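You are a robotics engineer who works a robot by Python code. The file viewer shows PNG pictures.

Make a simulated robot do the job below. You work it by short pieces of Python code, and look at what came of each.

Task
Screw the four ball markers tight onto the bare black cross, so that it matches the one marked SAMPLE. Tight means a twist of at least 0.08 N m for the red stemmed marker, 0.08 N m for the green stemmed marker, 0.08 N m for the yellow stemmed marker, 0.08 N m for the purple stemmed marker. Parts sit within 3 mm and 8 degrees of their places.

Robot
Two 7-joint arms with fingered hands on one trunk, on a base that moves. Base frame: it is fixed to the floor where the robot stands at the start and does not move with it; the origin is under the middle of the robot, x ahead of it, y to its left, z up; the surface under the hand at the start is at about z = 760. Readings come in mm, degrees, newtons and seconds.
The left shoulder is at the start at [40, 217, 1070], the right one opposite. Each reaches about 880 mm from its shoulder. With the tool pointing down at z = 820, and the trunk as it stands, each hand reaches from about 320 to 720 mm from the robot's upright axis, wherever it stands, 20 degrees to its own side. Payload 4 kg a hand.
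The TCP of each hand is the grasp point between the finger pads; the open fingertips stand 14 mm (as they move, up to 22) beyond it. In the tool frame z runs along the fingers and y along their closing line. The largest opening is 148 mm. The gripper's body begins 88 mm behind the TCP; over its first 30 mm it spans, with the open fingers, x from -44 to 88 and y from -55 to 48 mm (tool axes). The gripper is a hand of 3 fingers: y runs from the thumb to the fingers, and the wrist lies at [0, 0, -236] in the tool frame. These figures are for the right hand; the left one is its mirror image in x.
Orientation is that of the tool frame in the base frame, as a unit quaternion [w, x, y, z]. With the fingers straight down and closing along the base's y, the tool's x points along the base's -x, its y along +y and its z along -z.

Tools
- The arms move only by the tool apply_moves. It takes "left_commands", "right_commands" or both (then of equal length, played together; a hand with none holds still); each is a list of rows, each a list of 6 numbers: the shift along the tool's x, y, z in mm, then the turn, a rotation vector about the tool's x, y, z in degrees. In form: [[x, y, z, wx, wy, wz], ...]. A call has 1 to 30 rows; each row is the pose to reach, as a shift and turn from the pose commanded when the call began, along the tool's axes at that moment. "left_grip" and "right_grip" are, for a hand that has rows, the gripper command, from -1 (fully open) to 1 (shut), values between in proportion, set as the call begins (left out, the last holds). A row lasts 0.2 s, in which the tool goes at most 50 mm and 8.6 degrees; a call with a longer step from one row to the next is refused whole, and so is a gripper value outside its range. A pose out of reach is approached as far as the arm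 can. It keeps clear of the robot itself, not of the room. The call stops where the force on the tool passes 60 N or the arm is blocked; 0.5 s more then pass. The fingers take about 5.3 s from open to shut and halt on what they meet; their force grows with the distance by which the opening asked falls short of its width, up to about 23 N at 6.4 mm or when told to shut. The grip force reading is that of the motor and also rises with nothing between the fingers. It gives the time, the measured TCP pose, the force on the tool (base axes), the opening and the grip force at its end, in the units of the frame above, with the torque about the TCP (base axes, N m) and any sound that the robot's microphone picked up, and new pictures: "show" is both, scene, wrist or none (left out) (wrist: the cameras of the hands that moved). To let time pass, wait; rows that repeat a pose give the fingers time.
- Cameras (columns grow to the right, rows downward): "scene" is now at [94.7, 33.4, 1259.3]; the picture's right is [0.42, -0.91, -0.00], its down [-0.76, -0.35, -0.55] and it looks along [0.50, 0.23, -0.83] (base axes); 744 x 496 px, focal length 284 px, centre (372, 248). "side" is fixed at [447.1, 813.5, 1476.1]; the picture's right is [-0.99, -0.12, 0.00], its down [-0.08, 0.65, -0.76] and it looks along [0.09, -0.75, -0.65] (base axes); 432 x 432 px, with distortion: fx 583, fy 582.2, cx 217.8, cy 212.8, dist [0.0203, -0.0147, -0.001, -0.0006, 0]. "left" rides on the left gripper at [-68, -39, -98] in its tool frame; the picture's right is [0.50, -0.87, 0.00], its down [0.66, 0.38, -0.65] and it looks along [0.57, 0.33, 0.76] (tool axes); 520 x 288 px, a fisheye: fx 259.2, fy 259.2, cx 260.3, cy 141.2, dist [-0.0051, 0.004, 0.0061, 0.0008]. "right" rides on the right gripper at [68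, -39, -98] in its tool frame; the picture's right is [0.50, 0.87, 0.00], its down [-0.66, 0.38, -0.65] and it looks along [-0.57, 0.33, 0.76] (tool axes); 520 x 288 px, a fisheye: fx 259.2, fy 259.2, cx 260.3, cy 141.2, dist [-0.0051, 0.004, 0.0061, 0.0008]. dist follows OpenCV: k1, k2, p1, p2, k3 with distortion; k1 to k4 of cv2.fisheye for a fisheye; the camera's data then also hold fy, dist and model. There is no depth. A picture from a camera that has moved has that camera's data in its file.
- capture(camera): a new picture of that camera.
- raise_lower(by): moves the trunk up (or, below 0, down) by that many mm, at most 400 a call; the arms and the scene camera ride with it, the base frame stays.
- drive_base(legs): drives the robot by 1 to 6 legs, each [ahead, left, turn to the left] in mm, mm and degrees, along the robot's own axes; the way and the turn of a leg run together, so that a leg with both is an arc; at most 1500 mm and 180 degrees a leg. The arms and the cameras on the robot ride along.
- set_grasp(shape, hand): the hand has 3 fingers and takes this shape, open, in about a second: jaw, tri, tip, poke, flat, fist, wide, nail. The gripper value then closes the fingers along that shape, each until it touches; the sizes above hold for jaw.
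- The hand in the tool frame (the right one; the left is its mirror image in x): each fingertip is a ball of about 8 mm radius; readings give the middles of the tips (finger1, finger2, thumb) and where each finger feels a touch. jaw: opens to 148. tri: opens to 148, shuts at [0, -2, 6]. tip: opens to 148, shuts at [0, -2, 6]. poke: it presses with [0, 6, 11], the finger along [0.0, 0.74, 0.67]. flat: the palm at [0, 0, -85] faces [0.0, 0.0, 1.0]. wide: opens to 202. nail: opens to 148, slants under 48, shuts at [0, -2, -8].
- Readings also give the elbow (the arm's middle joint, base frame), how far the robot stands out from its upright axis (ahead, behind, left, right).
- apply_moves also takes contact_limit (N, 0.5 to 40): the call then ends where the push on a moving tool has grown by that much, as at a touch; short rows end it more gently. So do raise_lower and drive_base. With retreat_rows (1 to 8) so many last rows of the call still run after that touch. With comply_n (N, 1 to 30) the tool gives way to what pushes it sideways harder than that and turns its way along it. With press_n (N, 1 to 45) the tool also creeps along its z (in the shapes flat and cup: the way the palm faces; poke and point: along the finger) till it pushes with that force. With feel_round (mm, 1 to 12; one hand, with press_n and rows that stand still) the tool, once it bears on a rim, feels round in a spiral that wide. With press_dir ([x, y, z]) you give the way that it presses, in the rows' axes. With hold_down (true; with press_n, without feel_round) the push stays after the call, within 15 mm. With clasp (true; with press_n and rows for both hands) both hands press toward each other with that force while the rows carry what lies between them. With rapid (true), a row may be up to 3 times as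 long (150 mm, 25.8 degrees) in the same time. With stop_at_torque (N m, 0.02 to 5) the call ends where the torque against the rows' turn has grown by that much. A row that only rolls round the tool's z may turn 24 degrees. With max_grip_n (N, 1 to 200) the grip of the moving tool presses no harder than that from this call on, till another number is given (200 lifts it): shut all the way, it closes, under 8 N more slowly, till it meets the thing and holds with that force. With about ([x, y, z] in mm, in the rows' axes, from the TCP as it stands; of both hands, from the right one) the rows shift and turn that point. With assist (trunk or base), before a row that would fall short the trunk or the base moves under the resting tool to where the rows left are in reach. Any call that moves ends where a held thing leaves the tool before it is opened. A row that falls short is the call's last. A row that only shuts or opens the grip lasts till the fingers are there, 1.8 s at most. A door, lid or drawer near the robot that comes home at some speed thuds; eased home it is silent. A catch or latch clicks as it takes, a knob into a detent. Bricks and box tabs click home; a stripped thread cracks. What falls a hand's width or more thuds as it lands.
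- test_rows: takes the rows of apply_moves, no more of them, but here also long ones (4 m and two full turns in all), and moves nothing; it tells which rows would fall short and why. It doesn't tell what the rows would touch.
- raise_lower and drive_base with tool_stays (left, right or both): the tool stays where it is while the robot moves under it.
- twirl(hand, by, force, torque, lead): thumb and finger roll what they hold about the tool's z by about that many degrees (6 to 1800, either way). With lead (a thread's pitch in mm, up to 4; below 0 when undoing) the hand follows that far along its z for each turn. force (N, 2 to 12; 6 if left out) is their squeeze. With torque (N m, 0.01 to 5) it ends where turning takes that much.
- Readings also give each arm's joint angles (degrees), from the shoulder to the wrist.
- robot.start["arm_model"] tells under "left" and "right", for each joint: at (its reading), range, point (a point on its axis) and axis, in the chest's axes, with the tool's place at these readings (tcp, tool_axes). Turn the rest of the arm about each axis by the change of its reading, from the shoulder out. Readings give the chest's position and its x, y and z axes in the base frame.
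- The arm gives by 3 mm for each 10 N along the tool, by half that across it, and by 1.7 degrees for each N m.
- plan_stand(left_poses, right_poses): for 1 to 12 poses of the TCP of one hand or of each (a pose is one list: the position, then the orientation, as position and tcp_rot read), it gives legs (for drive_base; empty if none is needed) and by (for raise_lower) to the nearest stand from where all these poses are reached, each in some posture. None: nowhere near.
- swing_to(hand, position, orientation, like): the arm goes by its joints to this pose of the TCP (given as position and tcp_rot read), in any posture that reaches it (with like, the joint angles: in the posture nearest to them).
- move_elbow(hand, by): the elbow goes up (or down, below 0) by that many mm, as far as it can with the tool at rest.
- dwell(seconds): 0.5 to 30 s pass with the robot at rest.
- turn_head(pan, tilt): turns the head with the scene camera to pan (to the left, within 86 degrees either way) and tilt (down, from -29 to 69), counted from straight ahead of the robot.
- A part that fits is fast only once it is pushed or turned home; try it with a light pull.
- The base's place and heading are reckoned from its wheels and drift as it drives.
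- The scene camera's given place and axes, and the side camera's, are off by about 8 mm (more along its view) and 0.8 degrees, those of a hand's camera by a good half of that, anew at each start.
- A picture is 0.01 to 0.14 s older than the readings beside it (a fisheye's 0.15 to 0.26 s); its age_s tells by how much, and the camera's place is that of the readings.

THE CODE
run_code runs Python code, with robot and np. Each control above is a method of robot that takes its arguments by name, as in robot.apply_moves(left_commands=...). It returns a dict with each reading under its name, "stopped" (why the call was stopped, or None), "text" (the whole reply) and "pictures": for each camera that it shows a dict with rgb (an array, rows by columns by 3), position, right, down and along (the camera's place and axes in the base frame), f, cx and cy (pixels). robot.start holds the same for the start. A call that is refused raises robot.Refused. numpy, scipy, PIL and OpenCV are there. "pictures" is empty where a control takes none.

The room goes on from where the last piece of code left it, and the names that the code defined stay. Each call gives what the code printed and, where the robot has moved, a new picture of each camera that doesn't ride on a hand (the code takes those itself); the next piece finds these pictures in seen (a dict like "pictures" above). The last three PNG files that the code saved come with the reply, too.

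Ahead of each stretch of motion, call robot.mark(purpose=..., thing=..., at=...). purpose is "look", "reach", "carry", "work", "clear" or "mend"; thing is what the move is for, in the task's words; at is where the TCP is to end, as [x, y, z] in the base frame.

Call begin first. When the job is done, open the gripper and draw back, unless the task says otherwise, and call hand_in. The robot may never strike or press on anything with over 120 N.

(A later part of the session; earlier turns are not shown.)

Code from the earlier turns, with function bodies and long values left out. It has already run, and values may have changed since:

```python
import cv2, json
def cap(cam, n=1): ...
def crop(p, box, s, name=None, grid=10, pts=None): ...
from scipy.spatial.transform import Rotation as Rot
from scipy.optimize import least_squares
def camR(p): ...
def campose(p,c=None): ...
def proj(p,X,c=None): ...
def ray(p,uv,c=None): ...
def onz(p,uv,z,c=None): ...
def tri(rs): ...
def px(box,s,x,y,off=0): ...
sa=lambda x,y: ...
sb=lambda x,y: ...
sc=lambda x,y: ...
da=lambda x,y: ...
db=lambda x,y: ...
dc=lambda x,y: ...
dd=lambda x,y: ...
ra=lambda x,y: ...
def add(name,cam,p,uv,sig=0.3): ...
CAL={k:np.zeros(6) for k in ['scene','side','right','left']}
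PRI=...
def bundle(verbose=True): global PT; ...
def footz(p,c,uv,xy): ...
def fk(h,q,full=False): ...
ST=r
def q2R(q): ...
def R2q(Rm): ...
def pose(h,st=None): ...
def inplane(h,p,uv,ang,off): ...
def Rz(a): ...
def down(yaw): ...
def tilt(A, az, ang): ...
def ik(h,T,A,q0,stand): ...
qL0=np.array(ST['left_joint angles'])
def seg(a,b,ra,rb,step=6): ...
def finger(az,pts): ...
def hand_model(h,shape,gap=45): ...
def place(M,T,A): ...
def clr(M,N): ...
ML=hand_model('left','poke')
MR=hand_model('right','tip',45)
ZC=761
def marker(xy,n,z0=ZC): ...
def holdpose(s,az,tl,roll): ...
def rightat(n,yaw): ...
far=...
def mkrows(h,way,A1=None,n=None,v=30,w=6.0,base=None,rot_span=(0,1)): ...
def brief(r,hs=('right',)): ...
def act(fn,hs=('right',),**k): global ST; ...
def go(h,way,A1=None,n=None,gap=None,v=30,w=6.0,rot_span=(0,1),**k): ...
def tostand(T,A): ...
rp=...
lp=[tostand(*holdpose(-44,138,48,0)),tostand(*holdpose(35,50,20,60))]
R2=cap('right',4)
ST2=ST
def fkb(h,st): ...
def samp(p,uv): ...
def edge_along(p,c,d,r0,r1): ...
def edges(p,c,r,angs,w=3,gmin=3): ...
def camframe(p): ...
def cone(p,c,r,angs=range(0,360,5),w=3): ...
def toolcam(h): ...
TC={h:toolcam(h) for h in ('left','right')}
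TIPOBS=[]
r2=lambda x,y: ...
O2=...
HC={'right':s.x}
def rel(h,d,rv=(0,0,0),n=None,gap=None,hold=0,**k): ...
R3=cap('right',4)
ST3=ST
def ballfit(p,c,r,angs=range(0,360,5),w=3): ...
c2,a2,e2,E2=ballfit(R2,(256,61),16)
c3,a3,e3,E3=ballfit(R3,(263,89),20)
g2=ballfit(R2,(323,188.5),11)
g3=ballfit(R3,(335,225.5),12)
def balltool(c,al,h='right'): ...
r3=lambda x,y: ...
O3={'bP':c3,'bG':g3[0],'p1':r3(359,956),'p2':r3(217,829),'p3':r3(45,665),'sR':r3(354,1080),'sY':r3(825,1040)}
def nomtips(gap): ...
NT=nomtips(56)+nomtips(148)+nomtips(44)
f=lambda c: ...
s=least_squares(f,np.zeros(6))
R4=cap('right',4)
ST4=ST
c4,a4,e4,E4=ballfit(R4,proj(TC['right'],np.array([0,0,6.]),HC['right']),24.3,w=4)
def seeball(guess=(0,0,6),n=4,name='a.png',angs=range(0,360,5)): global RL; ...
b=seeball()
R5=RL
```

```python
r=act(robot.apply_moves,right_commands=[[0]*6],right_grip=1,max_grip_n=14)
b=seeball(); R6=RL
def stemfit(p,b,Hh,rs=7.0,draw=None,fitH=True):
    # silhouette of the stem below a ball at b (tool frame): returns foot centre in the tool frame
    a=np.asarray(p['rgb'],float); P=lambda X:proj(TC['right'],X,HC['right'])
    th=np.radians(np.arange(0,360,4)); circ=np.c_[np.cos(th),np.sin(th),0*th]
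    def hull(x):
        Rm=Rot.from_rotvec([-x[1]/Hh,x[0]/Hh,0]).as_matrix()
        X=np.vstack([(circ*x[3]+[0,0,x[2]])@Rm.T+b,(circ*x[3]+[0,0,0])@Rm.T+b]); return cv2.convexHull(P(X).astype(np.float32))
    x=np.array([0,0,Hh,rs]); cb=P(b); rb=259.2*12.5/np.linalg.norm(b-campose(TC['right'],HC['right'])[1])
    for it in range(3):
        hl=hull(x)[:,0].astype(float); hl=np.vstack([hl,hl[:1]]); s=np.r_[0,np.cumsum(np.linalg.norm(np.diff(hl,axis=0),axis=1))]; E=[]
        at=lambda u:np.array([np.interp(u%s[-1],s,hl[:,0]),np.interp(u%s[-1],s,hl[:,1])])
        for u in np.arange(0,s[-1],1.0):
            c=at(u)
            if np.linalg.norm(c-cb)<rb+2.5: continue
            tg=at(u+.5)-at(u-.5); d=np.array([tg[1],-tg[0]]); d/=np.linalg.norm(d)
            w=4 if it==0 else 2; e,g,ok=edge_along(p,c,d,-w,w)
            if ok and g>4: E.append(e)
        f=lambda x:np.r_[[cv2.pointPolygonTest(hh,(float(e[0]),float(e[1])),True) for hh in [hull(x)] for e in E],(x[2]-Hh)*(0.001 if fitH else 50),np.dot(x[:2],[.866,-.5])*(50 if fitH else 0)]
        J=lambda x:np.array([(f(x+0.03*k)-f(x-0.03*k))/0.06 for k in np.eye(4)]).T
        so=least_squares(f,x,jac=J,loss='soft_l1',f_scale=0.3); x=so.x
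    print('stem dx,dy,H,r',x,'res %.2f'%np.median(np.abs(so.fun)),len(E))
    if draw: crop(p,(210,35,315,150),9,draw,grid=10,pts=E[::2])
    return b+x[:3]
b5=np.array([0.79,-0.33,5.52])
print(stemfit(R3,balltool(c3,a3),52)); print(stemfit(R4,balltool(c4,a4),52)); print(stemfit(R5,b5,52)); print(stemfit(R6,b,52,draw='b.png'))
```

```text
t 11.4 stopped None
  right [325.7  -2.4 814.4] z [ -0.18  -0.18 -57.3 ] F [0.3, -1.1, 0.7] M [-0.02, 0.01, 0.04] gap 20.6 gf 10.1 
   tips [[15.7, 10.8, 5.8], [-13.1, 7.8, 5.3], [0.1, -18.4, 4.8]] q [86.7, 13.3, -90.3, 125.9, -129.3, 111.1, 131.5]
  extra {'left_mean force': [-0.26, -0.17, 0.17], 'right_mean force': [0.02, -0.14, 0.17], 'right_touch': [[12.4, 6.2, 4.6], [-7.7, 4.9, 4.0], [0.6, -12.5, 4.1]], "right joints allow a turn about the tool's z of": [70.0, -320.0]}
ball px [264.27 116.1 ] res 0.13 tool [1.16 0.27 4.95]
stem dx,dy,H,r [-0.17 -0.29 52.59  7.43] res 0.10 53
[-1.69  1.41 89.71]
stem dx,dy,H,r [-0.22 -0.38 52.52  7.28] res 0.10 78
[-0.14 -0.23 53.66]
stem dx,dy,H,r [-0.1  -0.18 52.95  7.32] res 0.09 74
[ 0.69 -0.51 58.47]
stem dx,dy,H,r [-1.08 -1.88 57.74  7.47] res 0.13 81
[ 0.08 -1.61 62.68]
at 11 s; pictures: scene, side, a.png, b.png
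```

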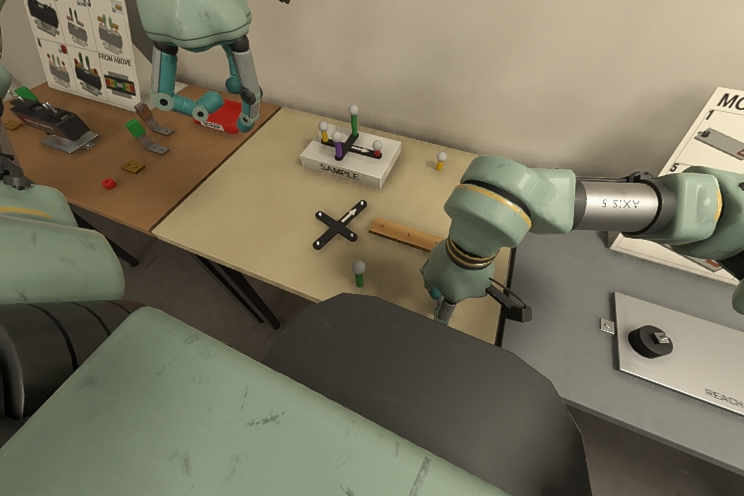

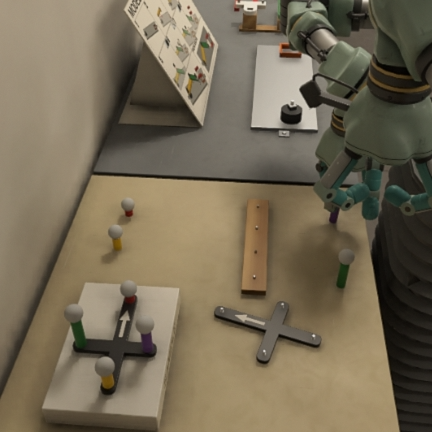

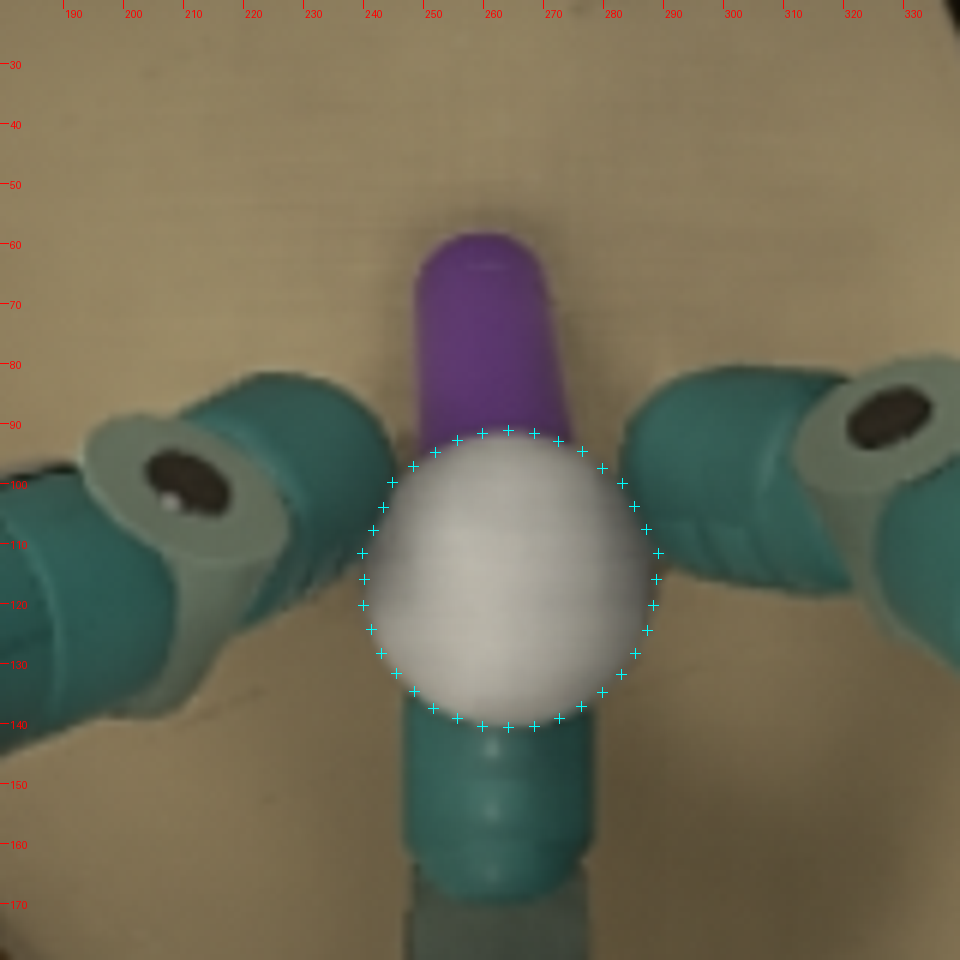

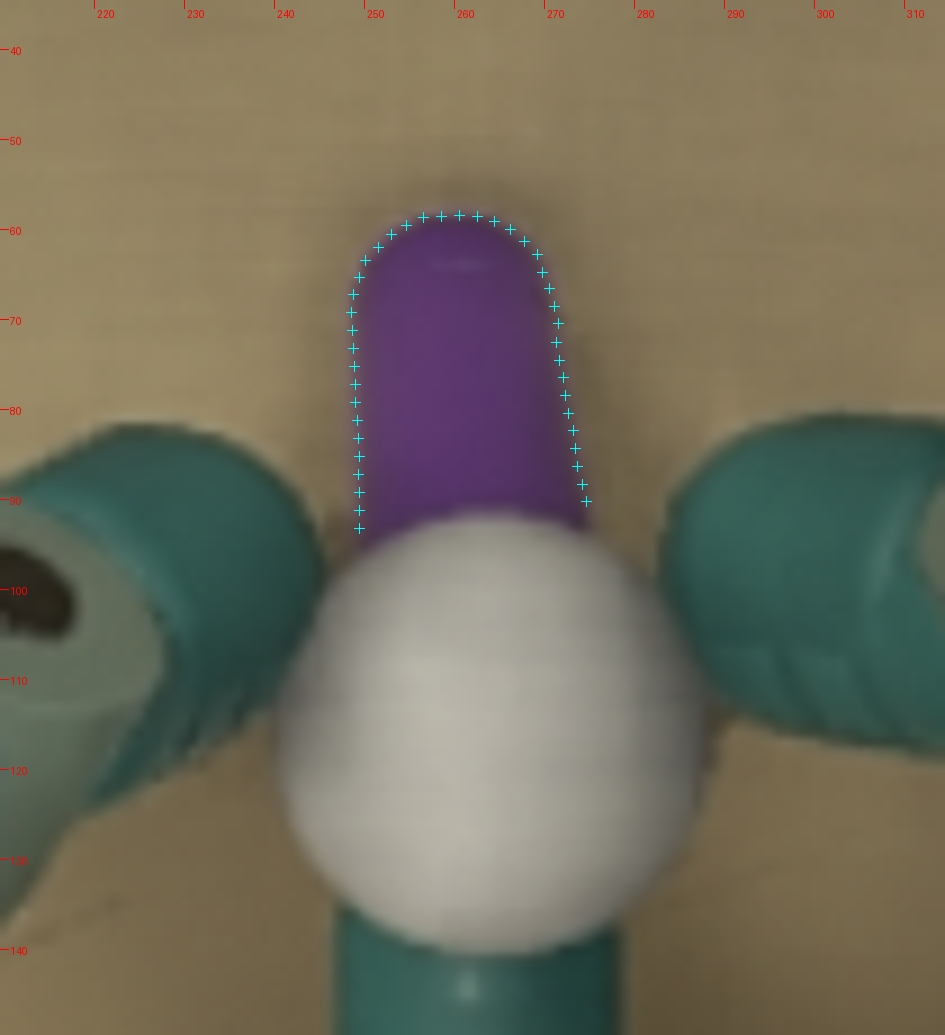

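```python
H={'R':24.5,'Y':38.5,'P':52.5,'G':66.5}
robot.mark(purpose='carry',thing='purple stemmed marker',at=[410,215,828])
r=rel('right',[0,0,-105],n=6)
b=seeball(); fP=stemfit(RL,b,52.5,draw='b.png',fitH=False); print(fP)
for T,A in rp[6:]: print(robot.test_rows(right_commands=mkrows('right',[T+[0,0,80],T],A,n=12))['text'])
T,A=lp[1]; print(T,robot.test_rows(left_commands=mkrows('left',[T+[0,0,60],T],A,n=12),right_commands=mkrows('right',[[400,-350,900]],n=4)+mkrows('right',[[400,-350,900]],n=4)[-1:]*8)['text'])
for i,(T,A) in enumerate(rp): print(i,robot.plan_stand(right_poses=[[*T,*R2q(A)]])['text'].replace('\n',' '))
for i,(T,A) in enumerate(lp): print(i,robot.plan_stand(left_poses=[[*T,*R2q(A)]])['text'].replace('\n',' '))
```

```text
t 13.2 stopped None
  right [326.7  -4.2 921.5] z [ -0.18  -0.18 -57.3 ] F [0.3, 0.0, -0.7] M [0.03, 0.02, -0.01] gap 20.6 gf 10.7 
   tips [[15.7, 10.8, 5.8], [-13.1, 7.8, 5.3], [-0.7, -16.6, 5.1]] q [97.8, 13.2, -79.7, 123.9, -116.6, 117.9, 127.3]
  extra {'right_touch': [[11.8, 6.9, 4.1], [-7.2, 4.5, 4.1], [0.9, -11.7, 4.3]], "right joints allow a turn about the tool's z of": [70.0, -300.0]}
ball px [264.74 118.16] res 0.20 tool [0.92 0.67 3.73]
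stem dx,dy,H,r [-1.5  -1.32 52.5   7.51] res 0.10 75
[-0.59 -0.65 56.23]
every row is in reach
right fingertips at the last pose, as now bent (base frame): [[412.0, -90.0, 814.0], [437.0, -75.0, 815.0], [441.0, -103.0, 815.0]]
every row is in reach
right fingertips at the last pose, as now bent (base frame): [[471.0, -17.0, 827.0], [496.0, -2.0, 828.0], [500.0, -30.0, 828.0]]
every row is in reach
right fingertips at the last pose, as now bent (base frame): [[505.0, -112.0, 784.0], [530.0, -96.0, 785.0], [534.0, -124.0, 785.0]]
every row is in reach
right fingertips at the last pose, as now bent (base frame): [[392.0, -19.0, 799.0], [417.0, -4.0, 801.0], [421.0, -32.0, 800.0]]
[490.   -75.88 774.64] every row is in reach
left fingertips at the last pose, as now bent (base frame): [[515.0, -66.0, 799.0], [484.0, -62.0, 809.0], [488.0, -78.0, 770.0]]
right fingertips at the last pose, as now bent (base frame): [[381.0, -350.0, 892.0], [406.0, -335.0, 893.0], [410.0, -362.0, 893.0]]
0 legs: [] by: 0.0
1 legs: [[0.0, -75.0, 0.0], [0.0, 0.0, 30.0]] by: 0.0
2 legs: [[0.0, -75.0, 0.0], [0.0, 0.0, 30.0]] by: 0.0
3 legs: [] by: 0.0
4 legs: [[0.0, -150.0, 0.0], [0.0, 0.0, 15.0]] by: 0.0
5 legs: [[0.0, -75.0, 0.0], [0.0, 0.0, 30.0]] by: 0.0
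6 legs: [] by: 0.0
7 legs: [] by: 0.0
8 legs: [] by: 0.0
9 legs: [] by: 0.0
0 legs: [] by: 0.0
1 legs: [[0.0, -75.0, 0.0], [0.0, 0.0, -15.0]] by: 0.0
at 13 s; pictures: scene, side, a.png, b.png
```

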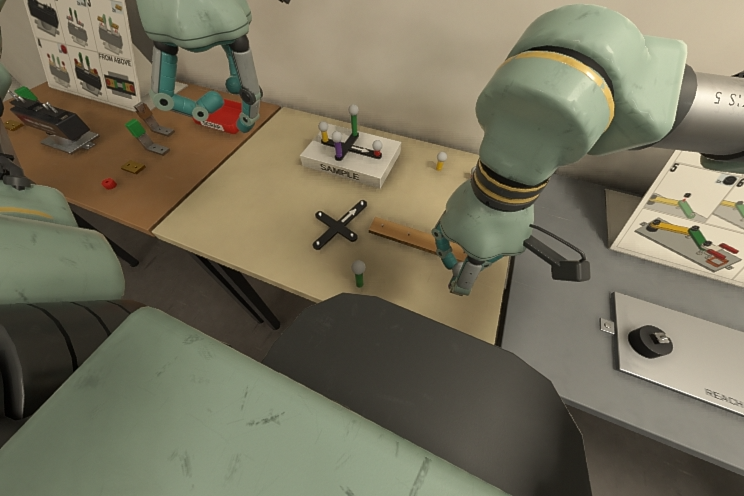

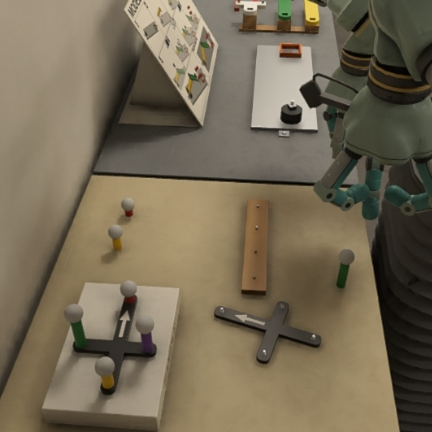

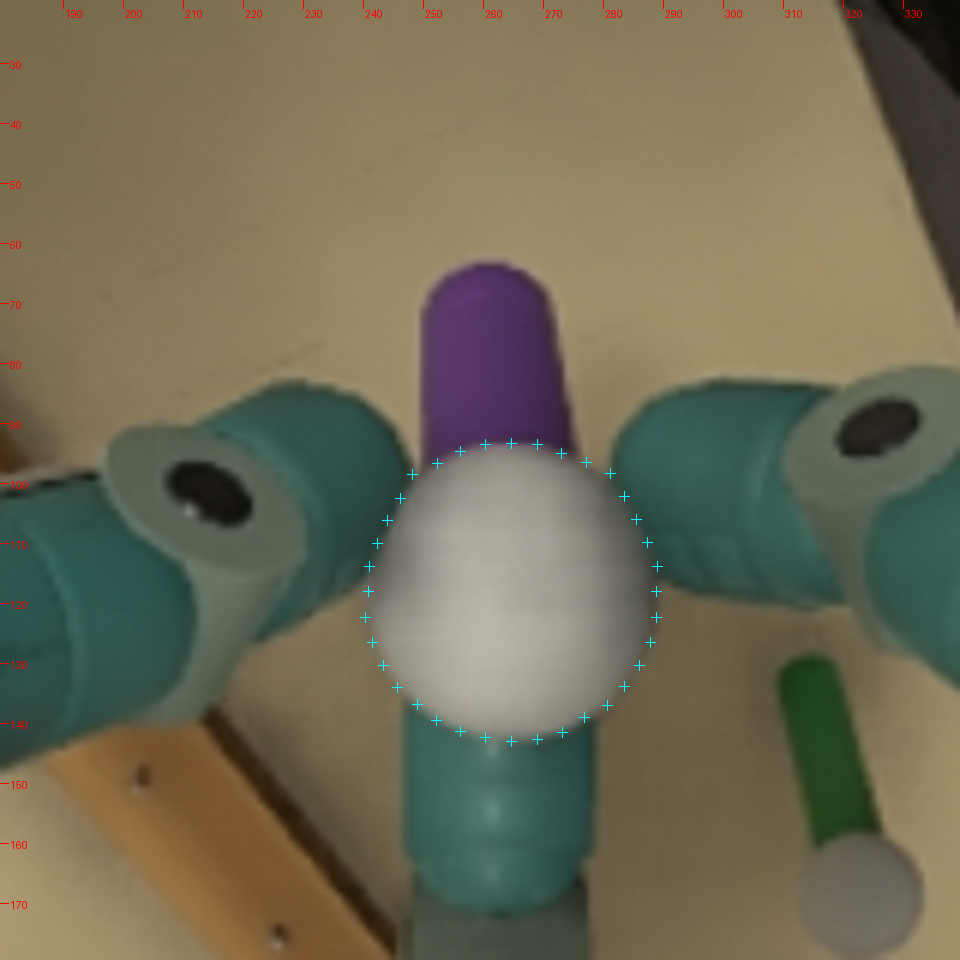

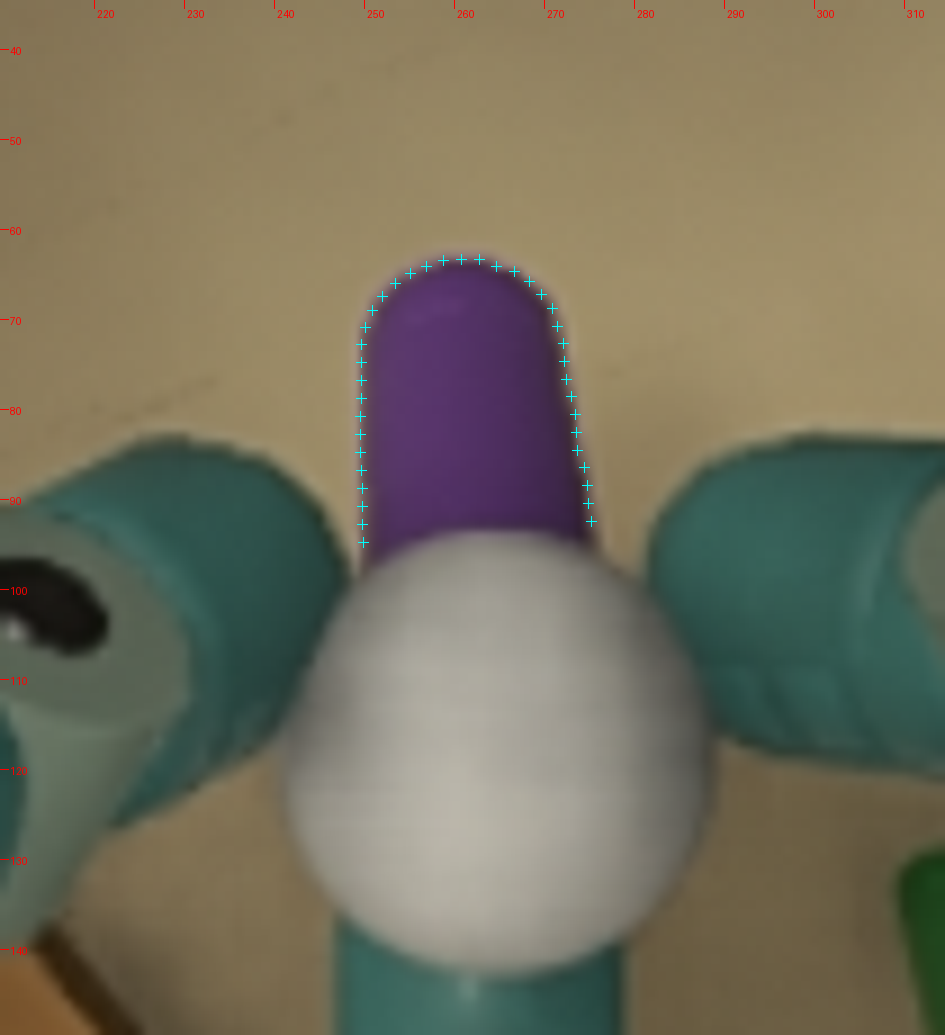

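```python
r=act(robot.drive_base,('left','right'),legs=[[6,117,25]])
print(r['robot x, y, heading'],r['chest position'])
S7=cap('scene',6); D7=cap('side',6); R7=cap('right',4); L7=cap('left',2); ST7=ST
crop(S7,(330,110,700,360),4,'a.png',grid=10,pts=[proj(S7,PT[n],CAL['scene']) for n in PT])
crop(R7,(0,0,520,288),3,'b.png',grid=20,pts=[proj(R7,PT[n],CAL['r2']) for n in PT])
```

```text
t 15.6 stopped None
  left [ 155.6  535.6 1056.6] z [ -0.2   -0.16 -57.3 ] F [0.1, -0.6, -0.9] M [0.02, 0.02, 0.03] gap 0.0 gf 0.1 
   tips [[-15.9, 9.0, -32.3], [16.9, 8.4, -32.7], [-0.5, -0.1, 6.1]] q [118.3, 62.4, -77.4, 121.2, -118.9, 150.1, -84.5]
  right [279.  248.  920.6] z [ -0.06   0.1  -57.3 ] F [-0.2, 0.3, -0.2] M [0.01, 0.02, 0.05] gap 19.2 gf 10.2 
   tips [[15.7, 10.8, 5.8], [-13.1, 7.8, 5.3], [0.2, -17.8, 6.3]] q [97.6, 13.4, -79.5, 124.3, -116.8, 117.7, 127.6]
  extra {'right_touch': [[11.9, 6.8, 3.9], [-8.1, 4.8, 4.1], [1.0, -13.2, 4.8]]}
[-16.7, 122.4, 24.5] [-15.6, 119.4, 1070.5]
at 16 s; pictures: scene, side, a.png, b.png
```

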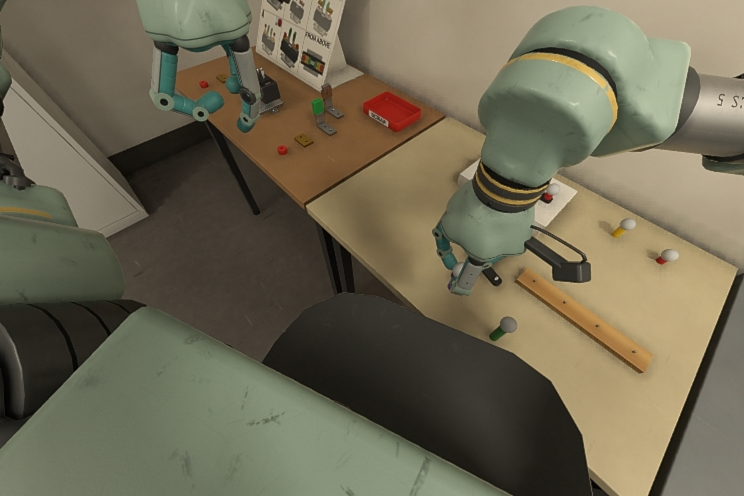

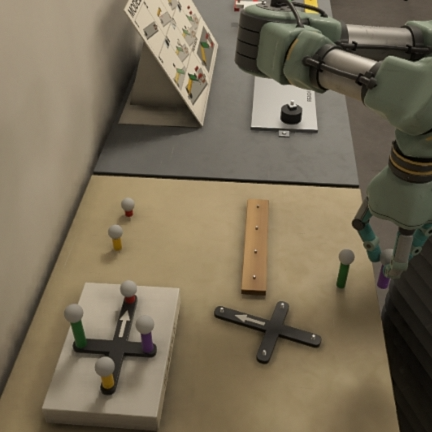

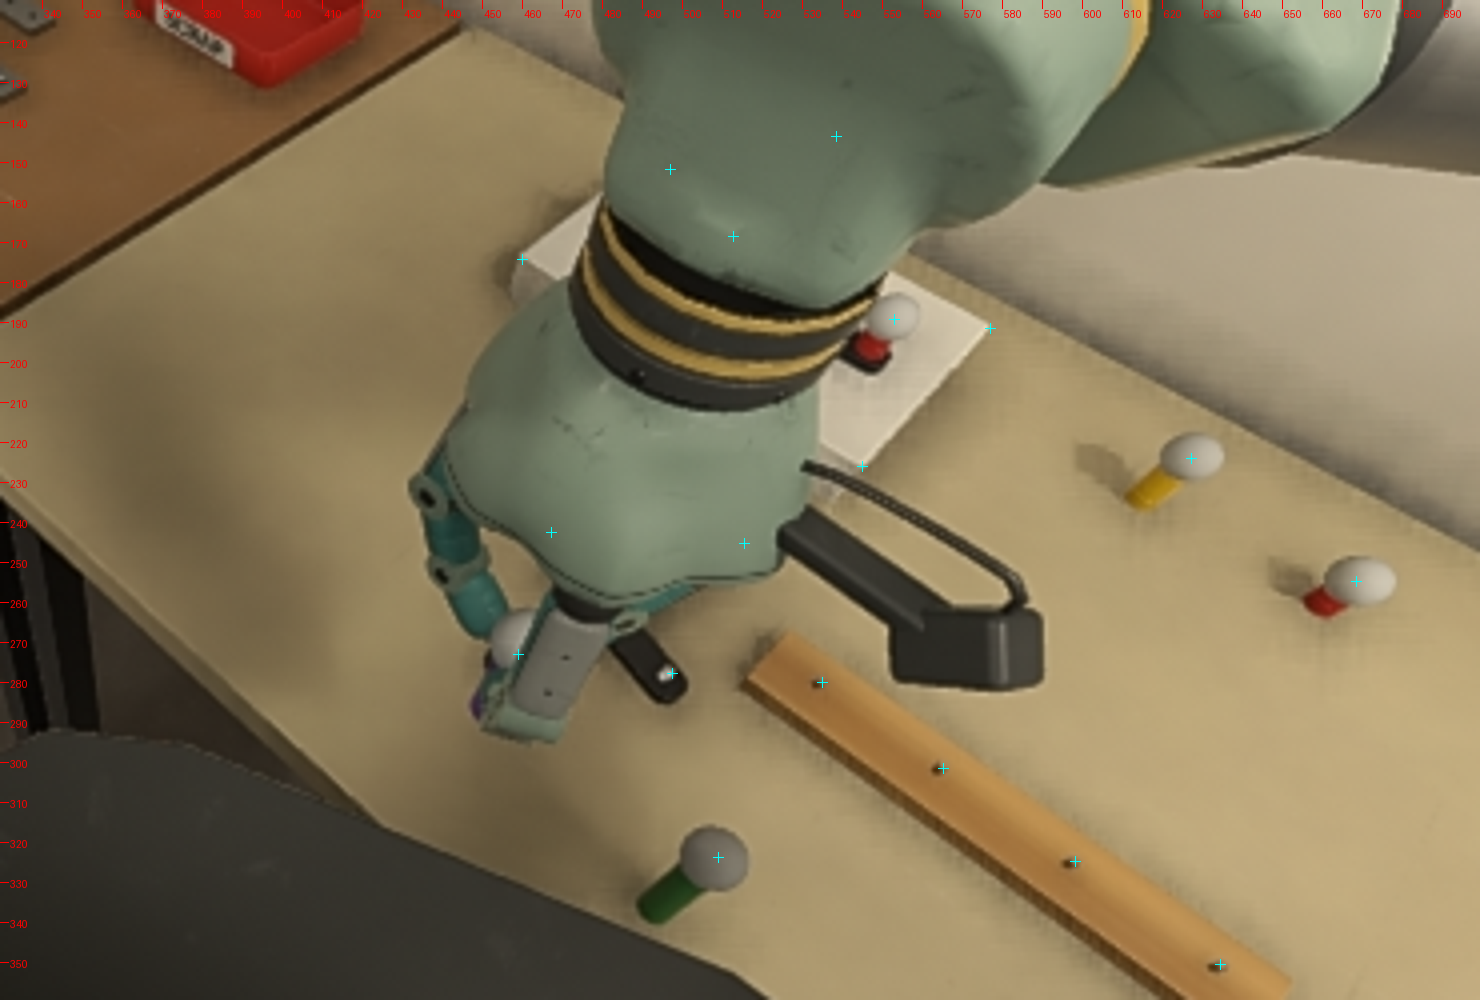

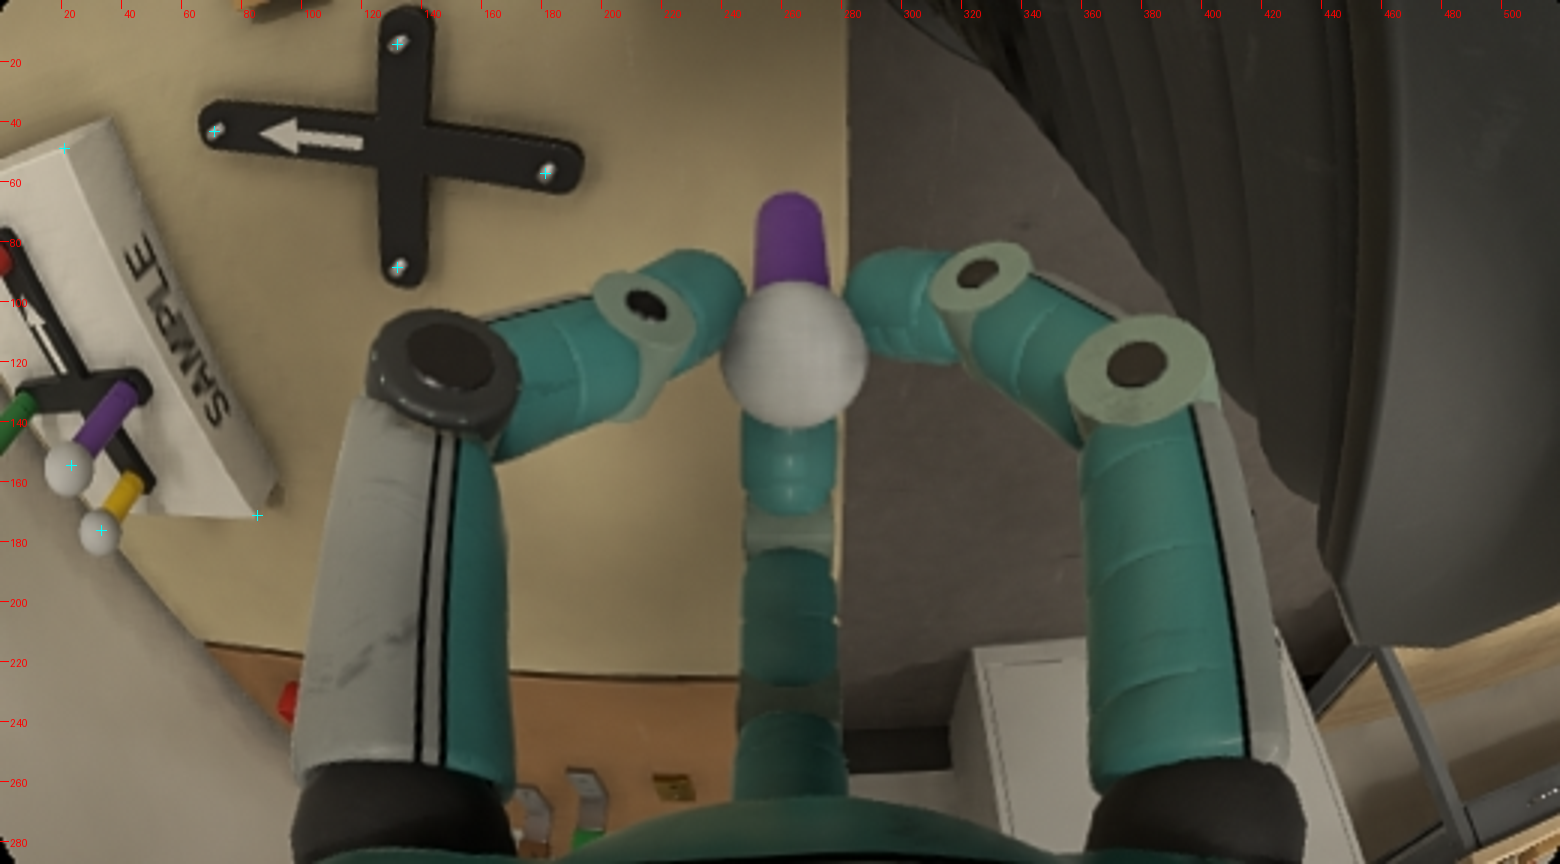

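```python
crop(R7,(55,0,205,105),10,'a.png',grid=10)
uR=(PT['sR']-PT['sY']); uR[2]=0; uR/=np.linalg.norm(uR); cen=(PT['sG']+PT['sP'])/2; print(cen,{n:PT[n] for n in PT})
```

```text
[422.84 260.17 763.85] {'SG': array([692.45, 343.39, 859.36]), 'SP': array([597.61, 340.51, 845.25]), 'SR': array([642.21, 256.76, 817.81]), 'SY': array([637.98, 401.77, 831.21]), 'bG': array([316.94, 152.76, 818.48]), 'bP': array([323.1 ,  -4.49, 805.  ]), 'bR': array([703.2 ,  16.83, 775.82]), 'bY': array([703.02, 106.8 , 789.57]), 'c1': array([573.75, 218.2 , 784.93]), 'c2': array([722.92, 221.75, 783.28]), 'c3': array([566.69, 436.54, 782.95]), 'p1': array([458.72, 163.89, 767.58]), 'p2': array([460.56, 103.77, 767.55]), 'p3': array([462.42,  43.89, 767.93]), 'p4': array([463.87, -15.75, 768.42]), 'sG': array([434.68, 305.57, 763.15]), 'sP': array([411.01, 214.78, 764.55]), 'sR': array([504.64, 233.88, 763.12]), 'sY': array([363.44, 270.64, 764.02])}
at 16 s; pictures: a.png
```

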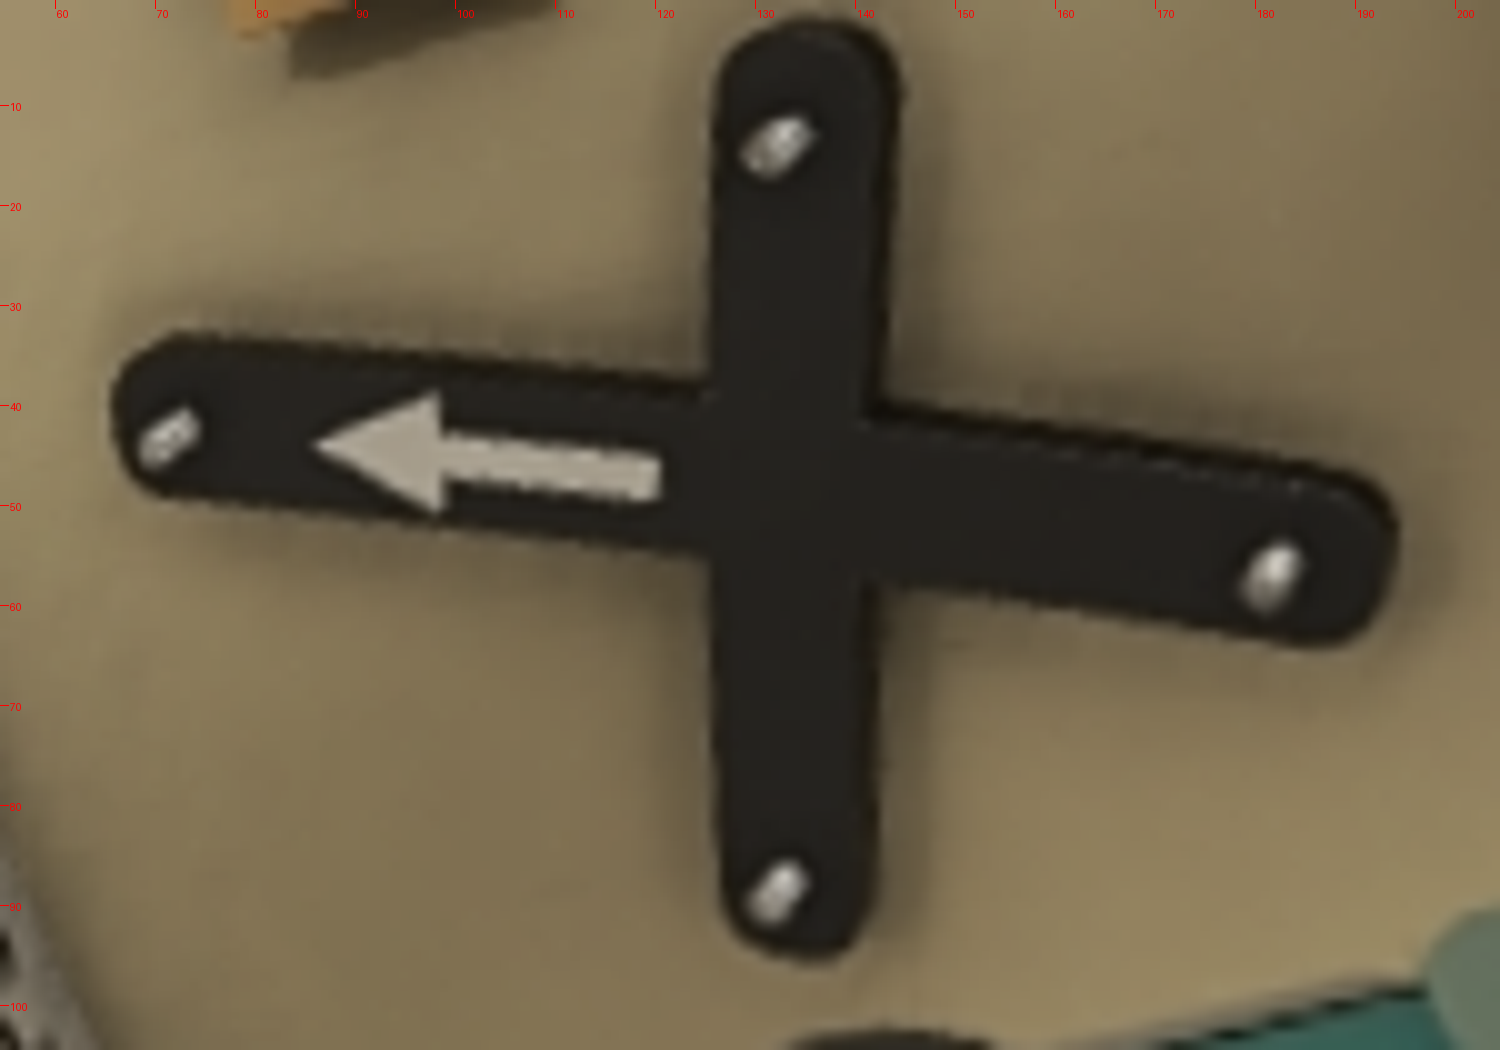

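```python
SH=np.array([84.5,47,61.5,47,9.5,0,5,2,6])  # arm R,G,Y,P, half width, end extra, thickness, stud r, stud h
DIRS={'R':np.array([1.,0,0]),'G':np.array([0,1.,0]),'Y':np.array([-1.,0,0]),'P':np.array([0,-1.,0])}
th_=np.radians(np.arange(0,360,6)); CIRC=np.c_[np.cos(th_),np.sin(th_),0*th_]
def parts(sh):
    L=dict(zip('RGYP',sh[:4])); o=[]
    for a,b in ('RY','GP'):
        o.append(np.vstack([CIRC*sh[4]+DIRS[k]*(L[k]+sh[5])+[0,0,z] for k in (a,b) for z in (0,-sh[6])]))
    for k in 'RGYP': o.append(np.vstack([CIRC*sh[7]+DIRS[k]*L[k]+[0,0,z] for z in (0,sh[8])]))
    return o
def xR(x): return Rot.from_rotvec(np.radians([x[4],x[5],0])).as_matrix()@Rz(x[3])
class View:
    # rectified (pinhole) view; frame: base axes, camera pose Rm,t
    def __init__(s,p,Rm,t): s.p=p; s.Rm=Rm; s.t=t; s.q=camframe(p); s.f=p['f']
    def P(s,X): Y=(X-s.t)@s.Rm; return Y[:,:2]/Y[:,2:]*s.f
    def topix(s,u): return proj(s.q,np.r_[u,s.f])
    def frompix(s,e): d=ray(s.q,e)[1]; return d[:2]/d[2]*s.f
    def pix(s,X): return proj(s.q,(np.array(X)-s.t)@s.Rm)
    def hulls(s,x,sh): return [cv2.convexHull(s.P(X@xR(x).T+x[:3]).astype(np.float32)) for X in parts(sh)]
    def find(s,x,sh,w,studs='RGYP'):
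        HL=s.hulls(x,sh); E=[]; Hh,Ww=s.p['rgb'].shape[:2]
        for i,h in enumerate(HL):
            if i>=2 and 'RGYP'[i-2] not in studs: continue
            hl=h[:,0].astype(float); hl=np.vstack([hl,hl[:1]]); ss=np.r_[0,np.cumsum(np.linalg.norm(np.diff(hl,axis=0),axis=1))]
            at=lambda u:np.array([np.interp(u%ss[-1],ss,hl[:,0]),np.interp(u%ss[-1],ss,hl[:,1])])
            for u in np.arange(0,ss[-1],2.0 if i<2 else 1.0):
                c=at(u)
                if i<2 and cv2.pointPolygonTest(HL[1-i],tuple(map(float,c)),True)>-3: continue
                cp=s.topix(c)
                if not(3<cp[0]<Ww-4 and 3<cp[1]<Hh-4): continue
                tg=s.topix(at(u+.5))-s.topix(at(u-.5)); d=np.array([tg[1],-tg[0]]); d/=np.linalg.norm(d)
                ww=w if i<2 else min(w,1.8)
                e,g,ok=edge_along(s.p,cp,d,-ww,ww)
                if not ok or g<6: continue
                ci,co=samp(s.p,np.array([e-1.6*d,e+2.2*d]))
                if i<2 and not(ci.sum()<0.7*co.sum() and co[0]>co[1]>1.12*co[2] and abs(ci[1]-ci[0])<14 and ci[0]>=ci[1]-3): continue
                if i>=2 and not(co.max()<70 and np.ptp(co)<14 and ci.min()>co.max()+15 and np.ptp(ci)<35): continue
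                E.append((i,s.frompix(e),e))
        s.E=E; return E
    def res(s,x,sh):
        HL=s.hulls(x,sh); return np.array([cv2.pointPolygonTest(HL[i],(float(u[0]),float(u[1])),True) for i,u,e in s.E])
def handview(h,p,st=None):
    T,A=pose(h,st); Rt,tt=campose(TC[h],HC[h]); return View(p,A@Rt,T+A@tt)
def lsq(f,x,hh=0.03):
    J=lambda x:np.array([(f(x+hh*k)-f(x-hh*k))/(2*hh) for k in np.eye(len(x))]).T
    return least_squares(f,x,jac=J,loss='cauchy',f_scale=0.5,max_nfev=30)
def fitcross(V,x,studs='RGYP',ws=(8,4,2,2),tiltw=8):
    x=np.array(x,float)
    for w in ws:
        V.find(x,SH,w,studs if w<3 else ''); so=lsq(lambda y:np.r_[V.res(y,SH),np.repeat(y[4:6]*tiltw/4,16)],x); x=so.x
    print('cross',x,'n',len(V.E),sum(e[0]>=2 for e in V.E),'res %.2f'%np.median(np.abs(so.fun[:-32])),'sd',0.4*np.sqrt(np.diag(np.linalg.pinv(so.jac.T@so.jac))))
    return x
V7=handview('right',R7,ST7)
x=fitcross(V7,[422.8,260.2,759,-14.6,0,0])
for it in range(3):
    V7.find(x,SH,2)
    so=lsq(lambda y:np.r_[V7.res(y[:6],y[6:]),np.repeat(np.r_[y[4:6]*2,y[6]+y[8]-146,y[7]+y[9]-94],16)],np.r_[x,SH]); x=so.x[:6]; SH=so.x[6:]
    print(x,SH,np.median(np.abs(so.fun)))
XC=x.copy()
crop(R7,(55,0,205,105),10,'a.png',grid=10,pts=[e[2] for e in V7.E])
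```

```text
cross [415.11 253.5  777.16 -14.24   0.03   0.06] n 296 33 res 0.26 sd [0.31 0.19 0.55 0.05 0.05 0.05]
[421.16 257.14 766.55 -14.32  -0.    -0.01] [85.36 50.81 60.64 43.19  9.98  1.58  5.73  2.04  6.32] 0.07275851153183763
[422.93 258.19 763.74 -14.32   0.02   0.01] [85.74 51.78 60.22 42.28  9.94  2.43  6.6   2.09  6.73] 0.0958337353229429
[423.41 258.48 763.08 -14.34   0.01   0.02] [85.88 51.91 60.1  42.14  9.88  2.68  7.06  2.13  7.41] 0.10932018841950823
at 16 s; pictures: a.png
```

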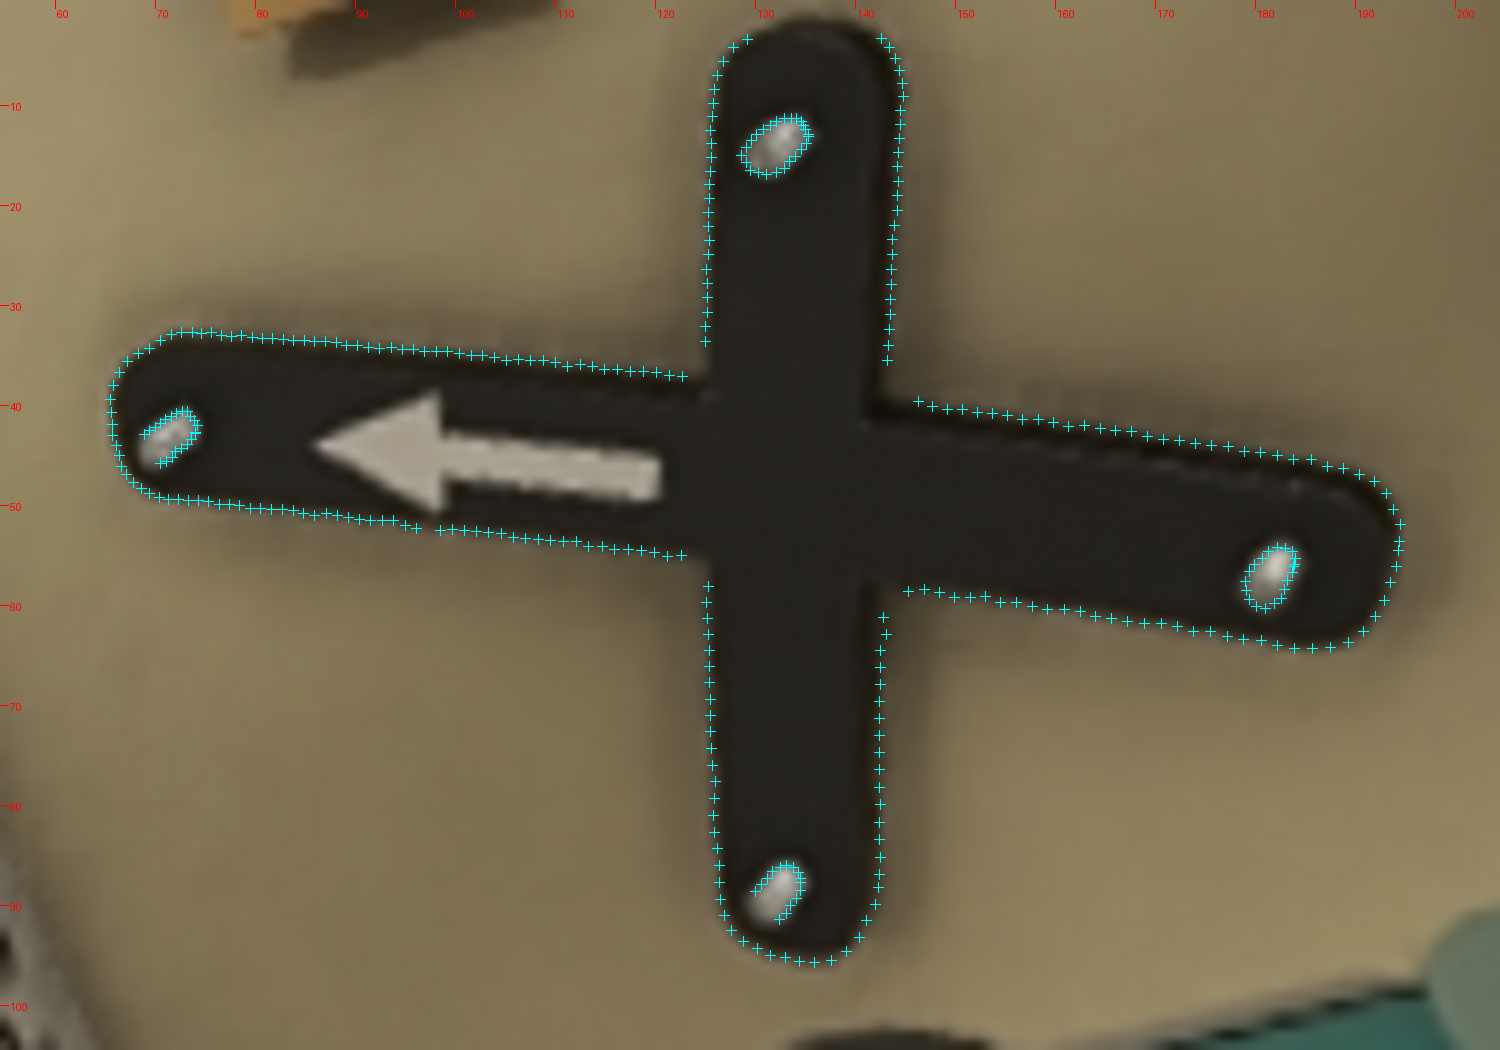

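```python
def setcross(x):
    global XC,cen,uR,ZC
    XC=np.array(x); cen=XC[:3].copy(); uR=Rz(XC[3])[:,0]; ZC=XC[2]
    for k,L in zip('RGYP',SH[:4]): PT['s'+k]=cen+xR(XC)@DIRS[k]*L
setcross(XC)
def marker(xy,n,z0=None):
    z0=ZC if z0 is None else z0
    return np.vstack([seg([*xy[:2],z0+5],[*xy[:2],z0+H[n]],7.4,7.4),[[*xy[:2],z0+H[n],12.5]]])
stand=(-17,120,24.5,0)
for az,tl,roll in [(138,48,0),(140,48,0),(140,46,-5),(140,46,5),(142,48,0)]:
    T,A=holdpose(-43,az,tl,roll); M=place(ML,T,A)
    print(az,tl,roll,[(y,[round(clr(M,rightat(n,y))) for n in 'PG']) for y in (40,50,60,70)],round((M[far,2]-M[far,3]).min()-ZC),clr(M,seg(PT['sY'],PT['sY']+[0,0,7],2,2)),ik('left',T,A,qL0,stand)[2])
TA,AA=holdpose(-43,140,48,0)
n=20
lr=mkrows('left',[TA+[-70,95,135],TA+[0,0,22]],AA,n=n)
TR=PT['sP']+[0,0,56.2+7.5+22]
rr=mkrows('right',[TR],down(60),n=14); rr+=rr[-1:]*(n-14)
def rowpose(h,row): T,A=pose(h); return T+A@np.array(row[:3]),A@Rot.from_rotvec(row[3:],degrees=True).as_matrix()
print([round(clr(place(ML,*rowpose('left',a)),place(MR,*rowpose('right',b)))) for a,b in zip(lr,rr)])
print(robot.test_rows(left_commands=lr,right_commands=rr)['text'])
print(TA,TR)
```

```text
138 48 0 [(40, [36, 18]), (50, [31, 17]), (60, [25, 16]), (70, [20, 8])] 7 7.122923723989782 12.533581688648724
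140 48 0 [(40, [36, 19]), (50, [31, 17]), (60, [25, 18]), (70, [20, 11])] 7 7.122923723989782 9.220564928908772
140 46 -5 [(40, [35, 19]), (50, [30, 19]), (60, [24, 15]), (70, [19, 7])] 7 7.122923723989782 10.129659573761387
140 46 5 [(40, [35, 15]), (50, [29, 14]), (60, [23, 14]), (70, [18, 10])] 7 7.122923723989782 10.022558258480586
142 48 0 [(40, [36, 19]), (50, [31, 18]), (60, [25, 18]), (70, [20, 14])] 7 7.122923723989782 5.850635488356289
[202, 196, 190, 183, 176, 169, 162, 155, 143, 131, 120, 108, 96, 82, 66, 54, 44, 36, 30, 27]
every row is in reach
left fingertips at the last pose, as now bent (base frame): [[365.0, 303.0, 814.0], [344.0, 277.0, 814.0], [381.0, 268.0, 795.0]]
right fingertips at the last pose, as now bent (base frame): [[395.0, 210.0, 843.0], [412.0, 234.0, 844.0], [428.0, 210.0, 843.0]]
[378.33 271.99 775.1 ] [412.97 217.65 848.78]
at 16 s; pictures: scene, side
```

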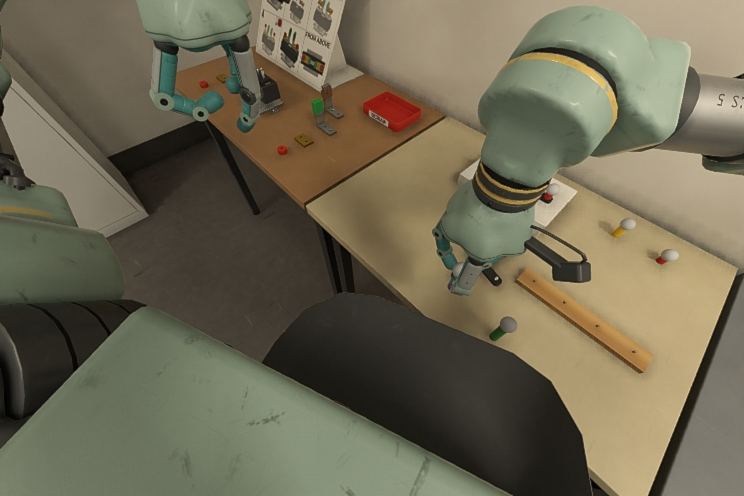

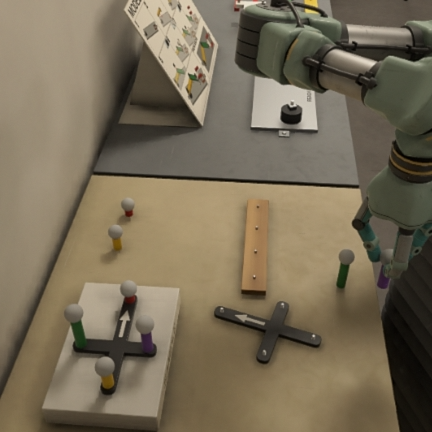

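```python
def upright(yaw,stem):
    s=np.array(stem,float); s/=np.linalg.norm(s); ax=np.cross(s,[0,0,1.]); return down(yaw)@Rot.from_rotvec(ax).as_matrix()
b=seeball(name=None); fP=stemfit(RL,b,52.5,fitH=False)
AR=upright(50,fP-b); TR=PT['sP']+[0,0,7.5+22]-AR@fP
TA,AA=holdpose(-43,139,48,0)
lr=mkrows('left',[TA+[-70,95,135],TA+[0,0,20]],AA,n=20)
rr=mkrows('right',[TR],AR,n=16); rr+=rr[-1:]*4
robot.mark(purpose='carry',thing='purple stemmed marker',at=TR.round().tolist())
r=act(robot.apply_moves,('left','right'),left_commands=lr,right_commands=rr)
R8=cap('right',4); L8=cap('left',4); D8=cap('side',3); ST8=ST
V=handview('right',R8); xr=fitcross(V,XC)
crop(R8,(0,0,520,288),3,'a.png',grid=20,pts=[e[2] for e in V.E[::2]])
crop(L8,(0,0,520,288),3,'b.png',grid=20)
```

```text
ball px [264.14 117.77] res 0.20 tool [0.75 0.42 4.09]
stem dx,dy,H,r [-1.01  0.2  52.5   7.49] res 0.10 74
t 21.0 stopped None
  left [376.7 270.3 797.7] z [ 32.32 -27.72 -38.34] F [0.3, -0.7, 0.2] M [0.0, -0.02, 0.0] gap 0.0 gf 0.1 
   tips [[-15.9, 9.0, -32.3], [16.9, 8.4, -32.7], [-0.5, -0.1, 6.1]] q [48.8, 33.1, -63.7, 129.8, -153.7, 77.4, -3.3]
  right [413.3 218.2 849.7] z [ -0.59  -0.91 -57.29] F [-0.1, -0.3, -0.3] M [0.03, -0.04, -0.02] gap 19.8 gf 10.1 
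   tips [[16.1, 9.6, 4.6], [-14.0, 6.9, 4.7], [0.2, -17.8, 6.3]] q [92.3, 27.5, -89.8, 111.7, -122.9, 110.8, 112.4]
  extra {'right_touch': [[12.3, 5.2, 3.8], [-8.8, 5.0, 4.0], [0.5, -13.4, 3.3]], "left joints allow a turn about the tool's z of": [220.0, -200.0], "right joints allow a turn about the tool's z of": [90.0, -290.0]}
cross [421.46 260.19 763.26 -14.07  -0.    -0.  ] n 129 38 res 0.22 sd [0.1  0.17 0.29 0.09 0.05 0.05]
at 21 s; pictures: scene, side, a.png, b.png
```

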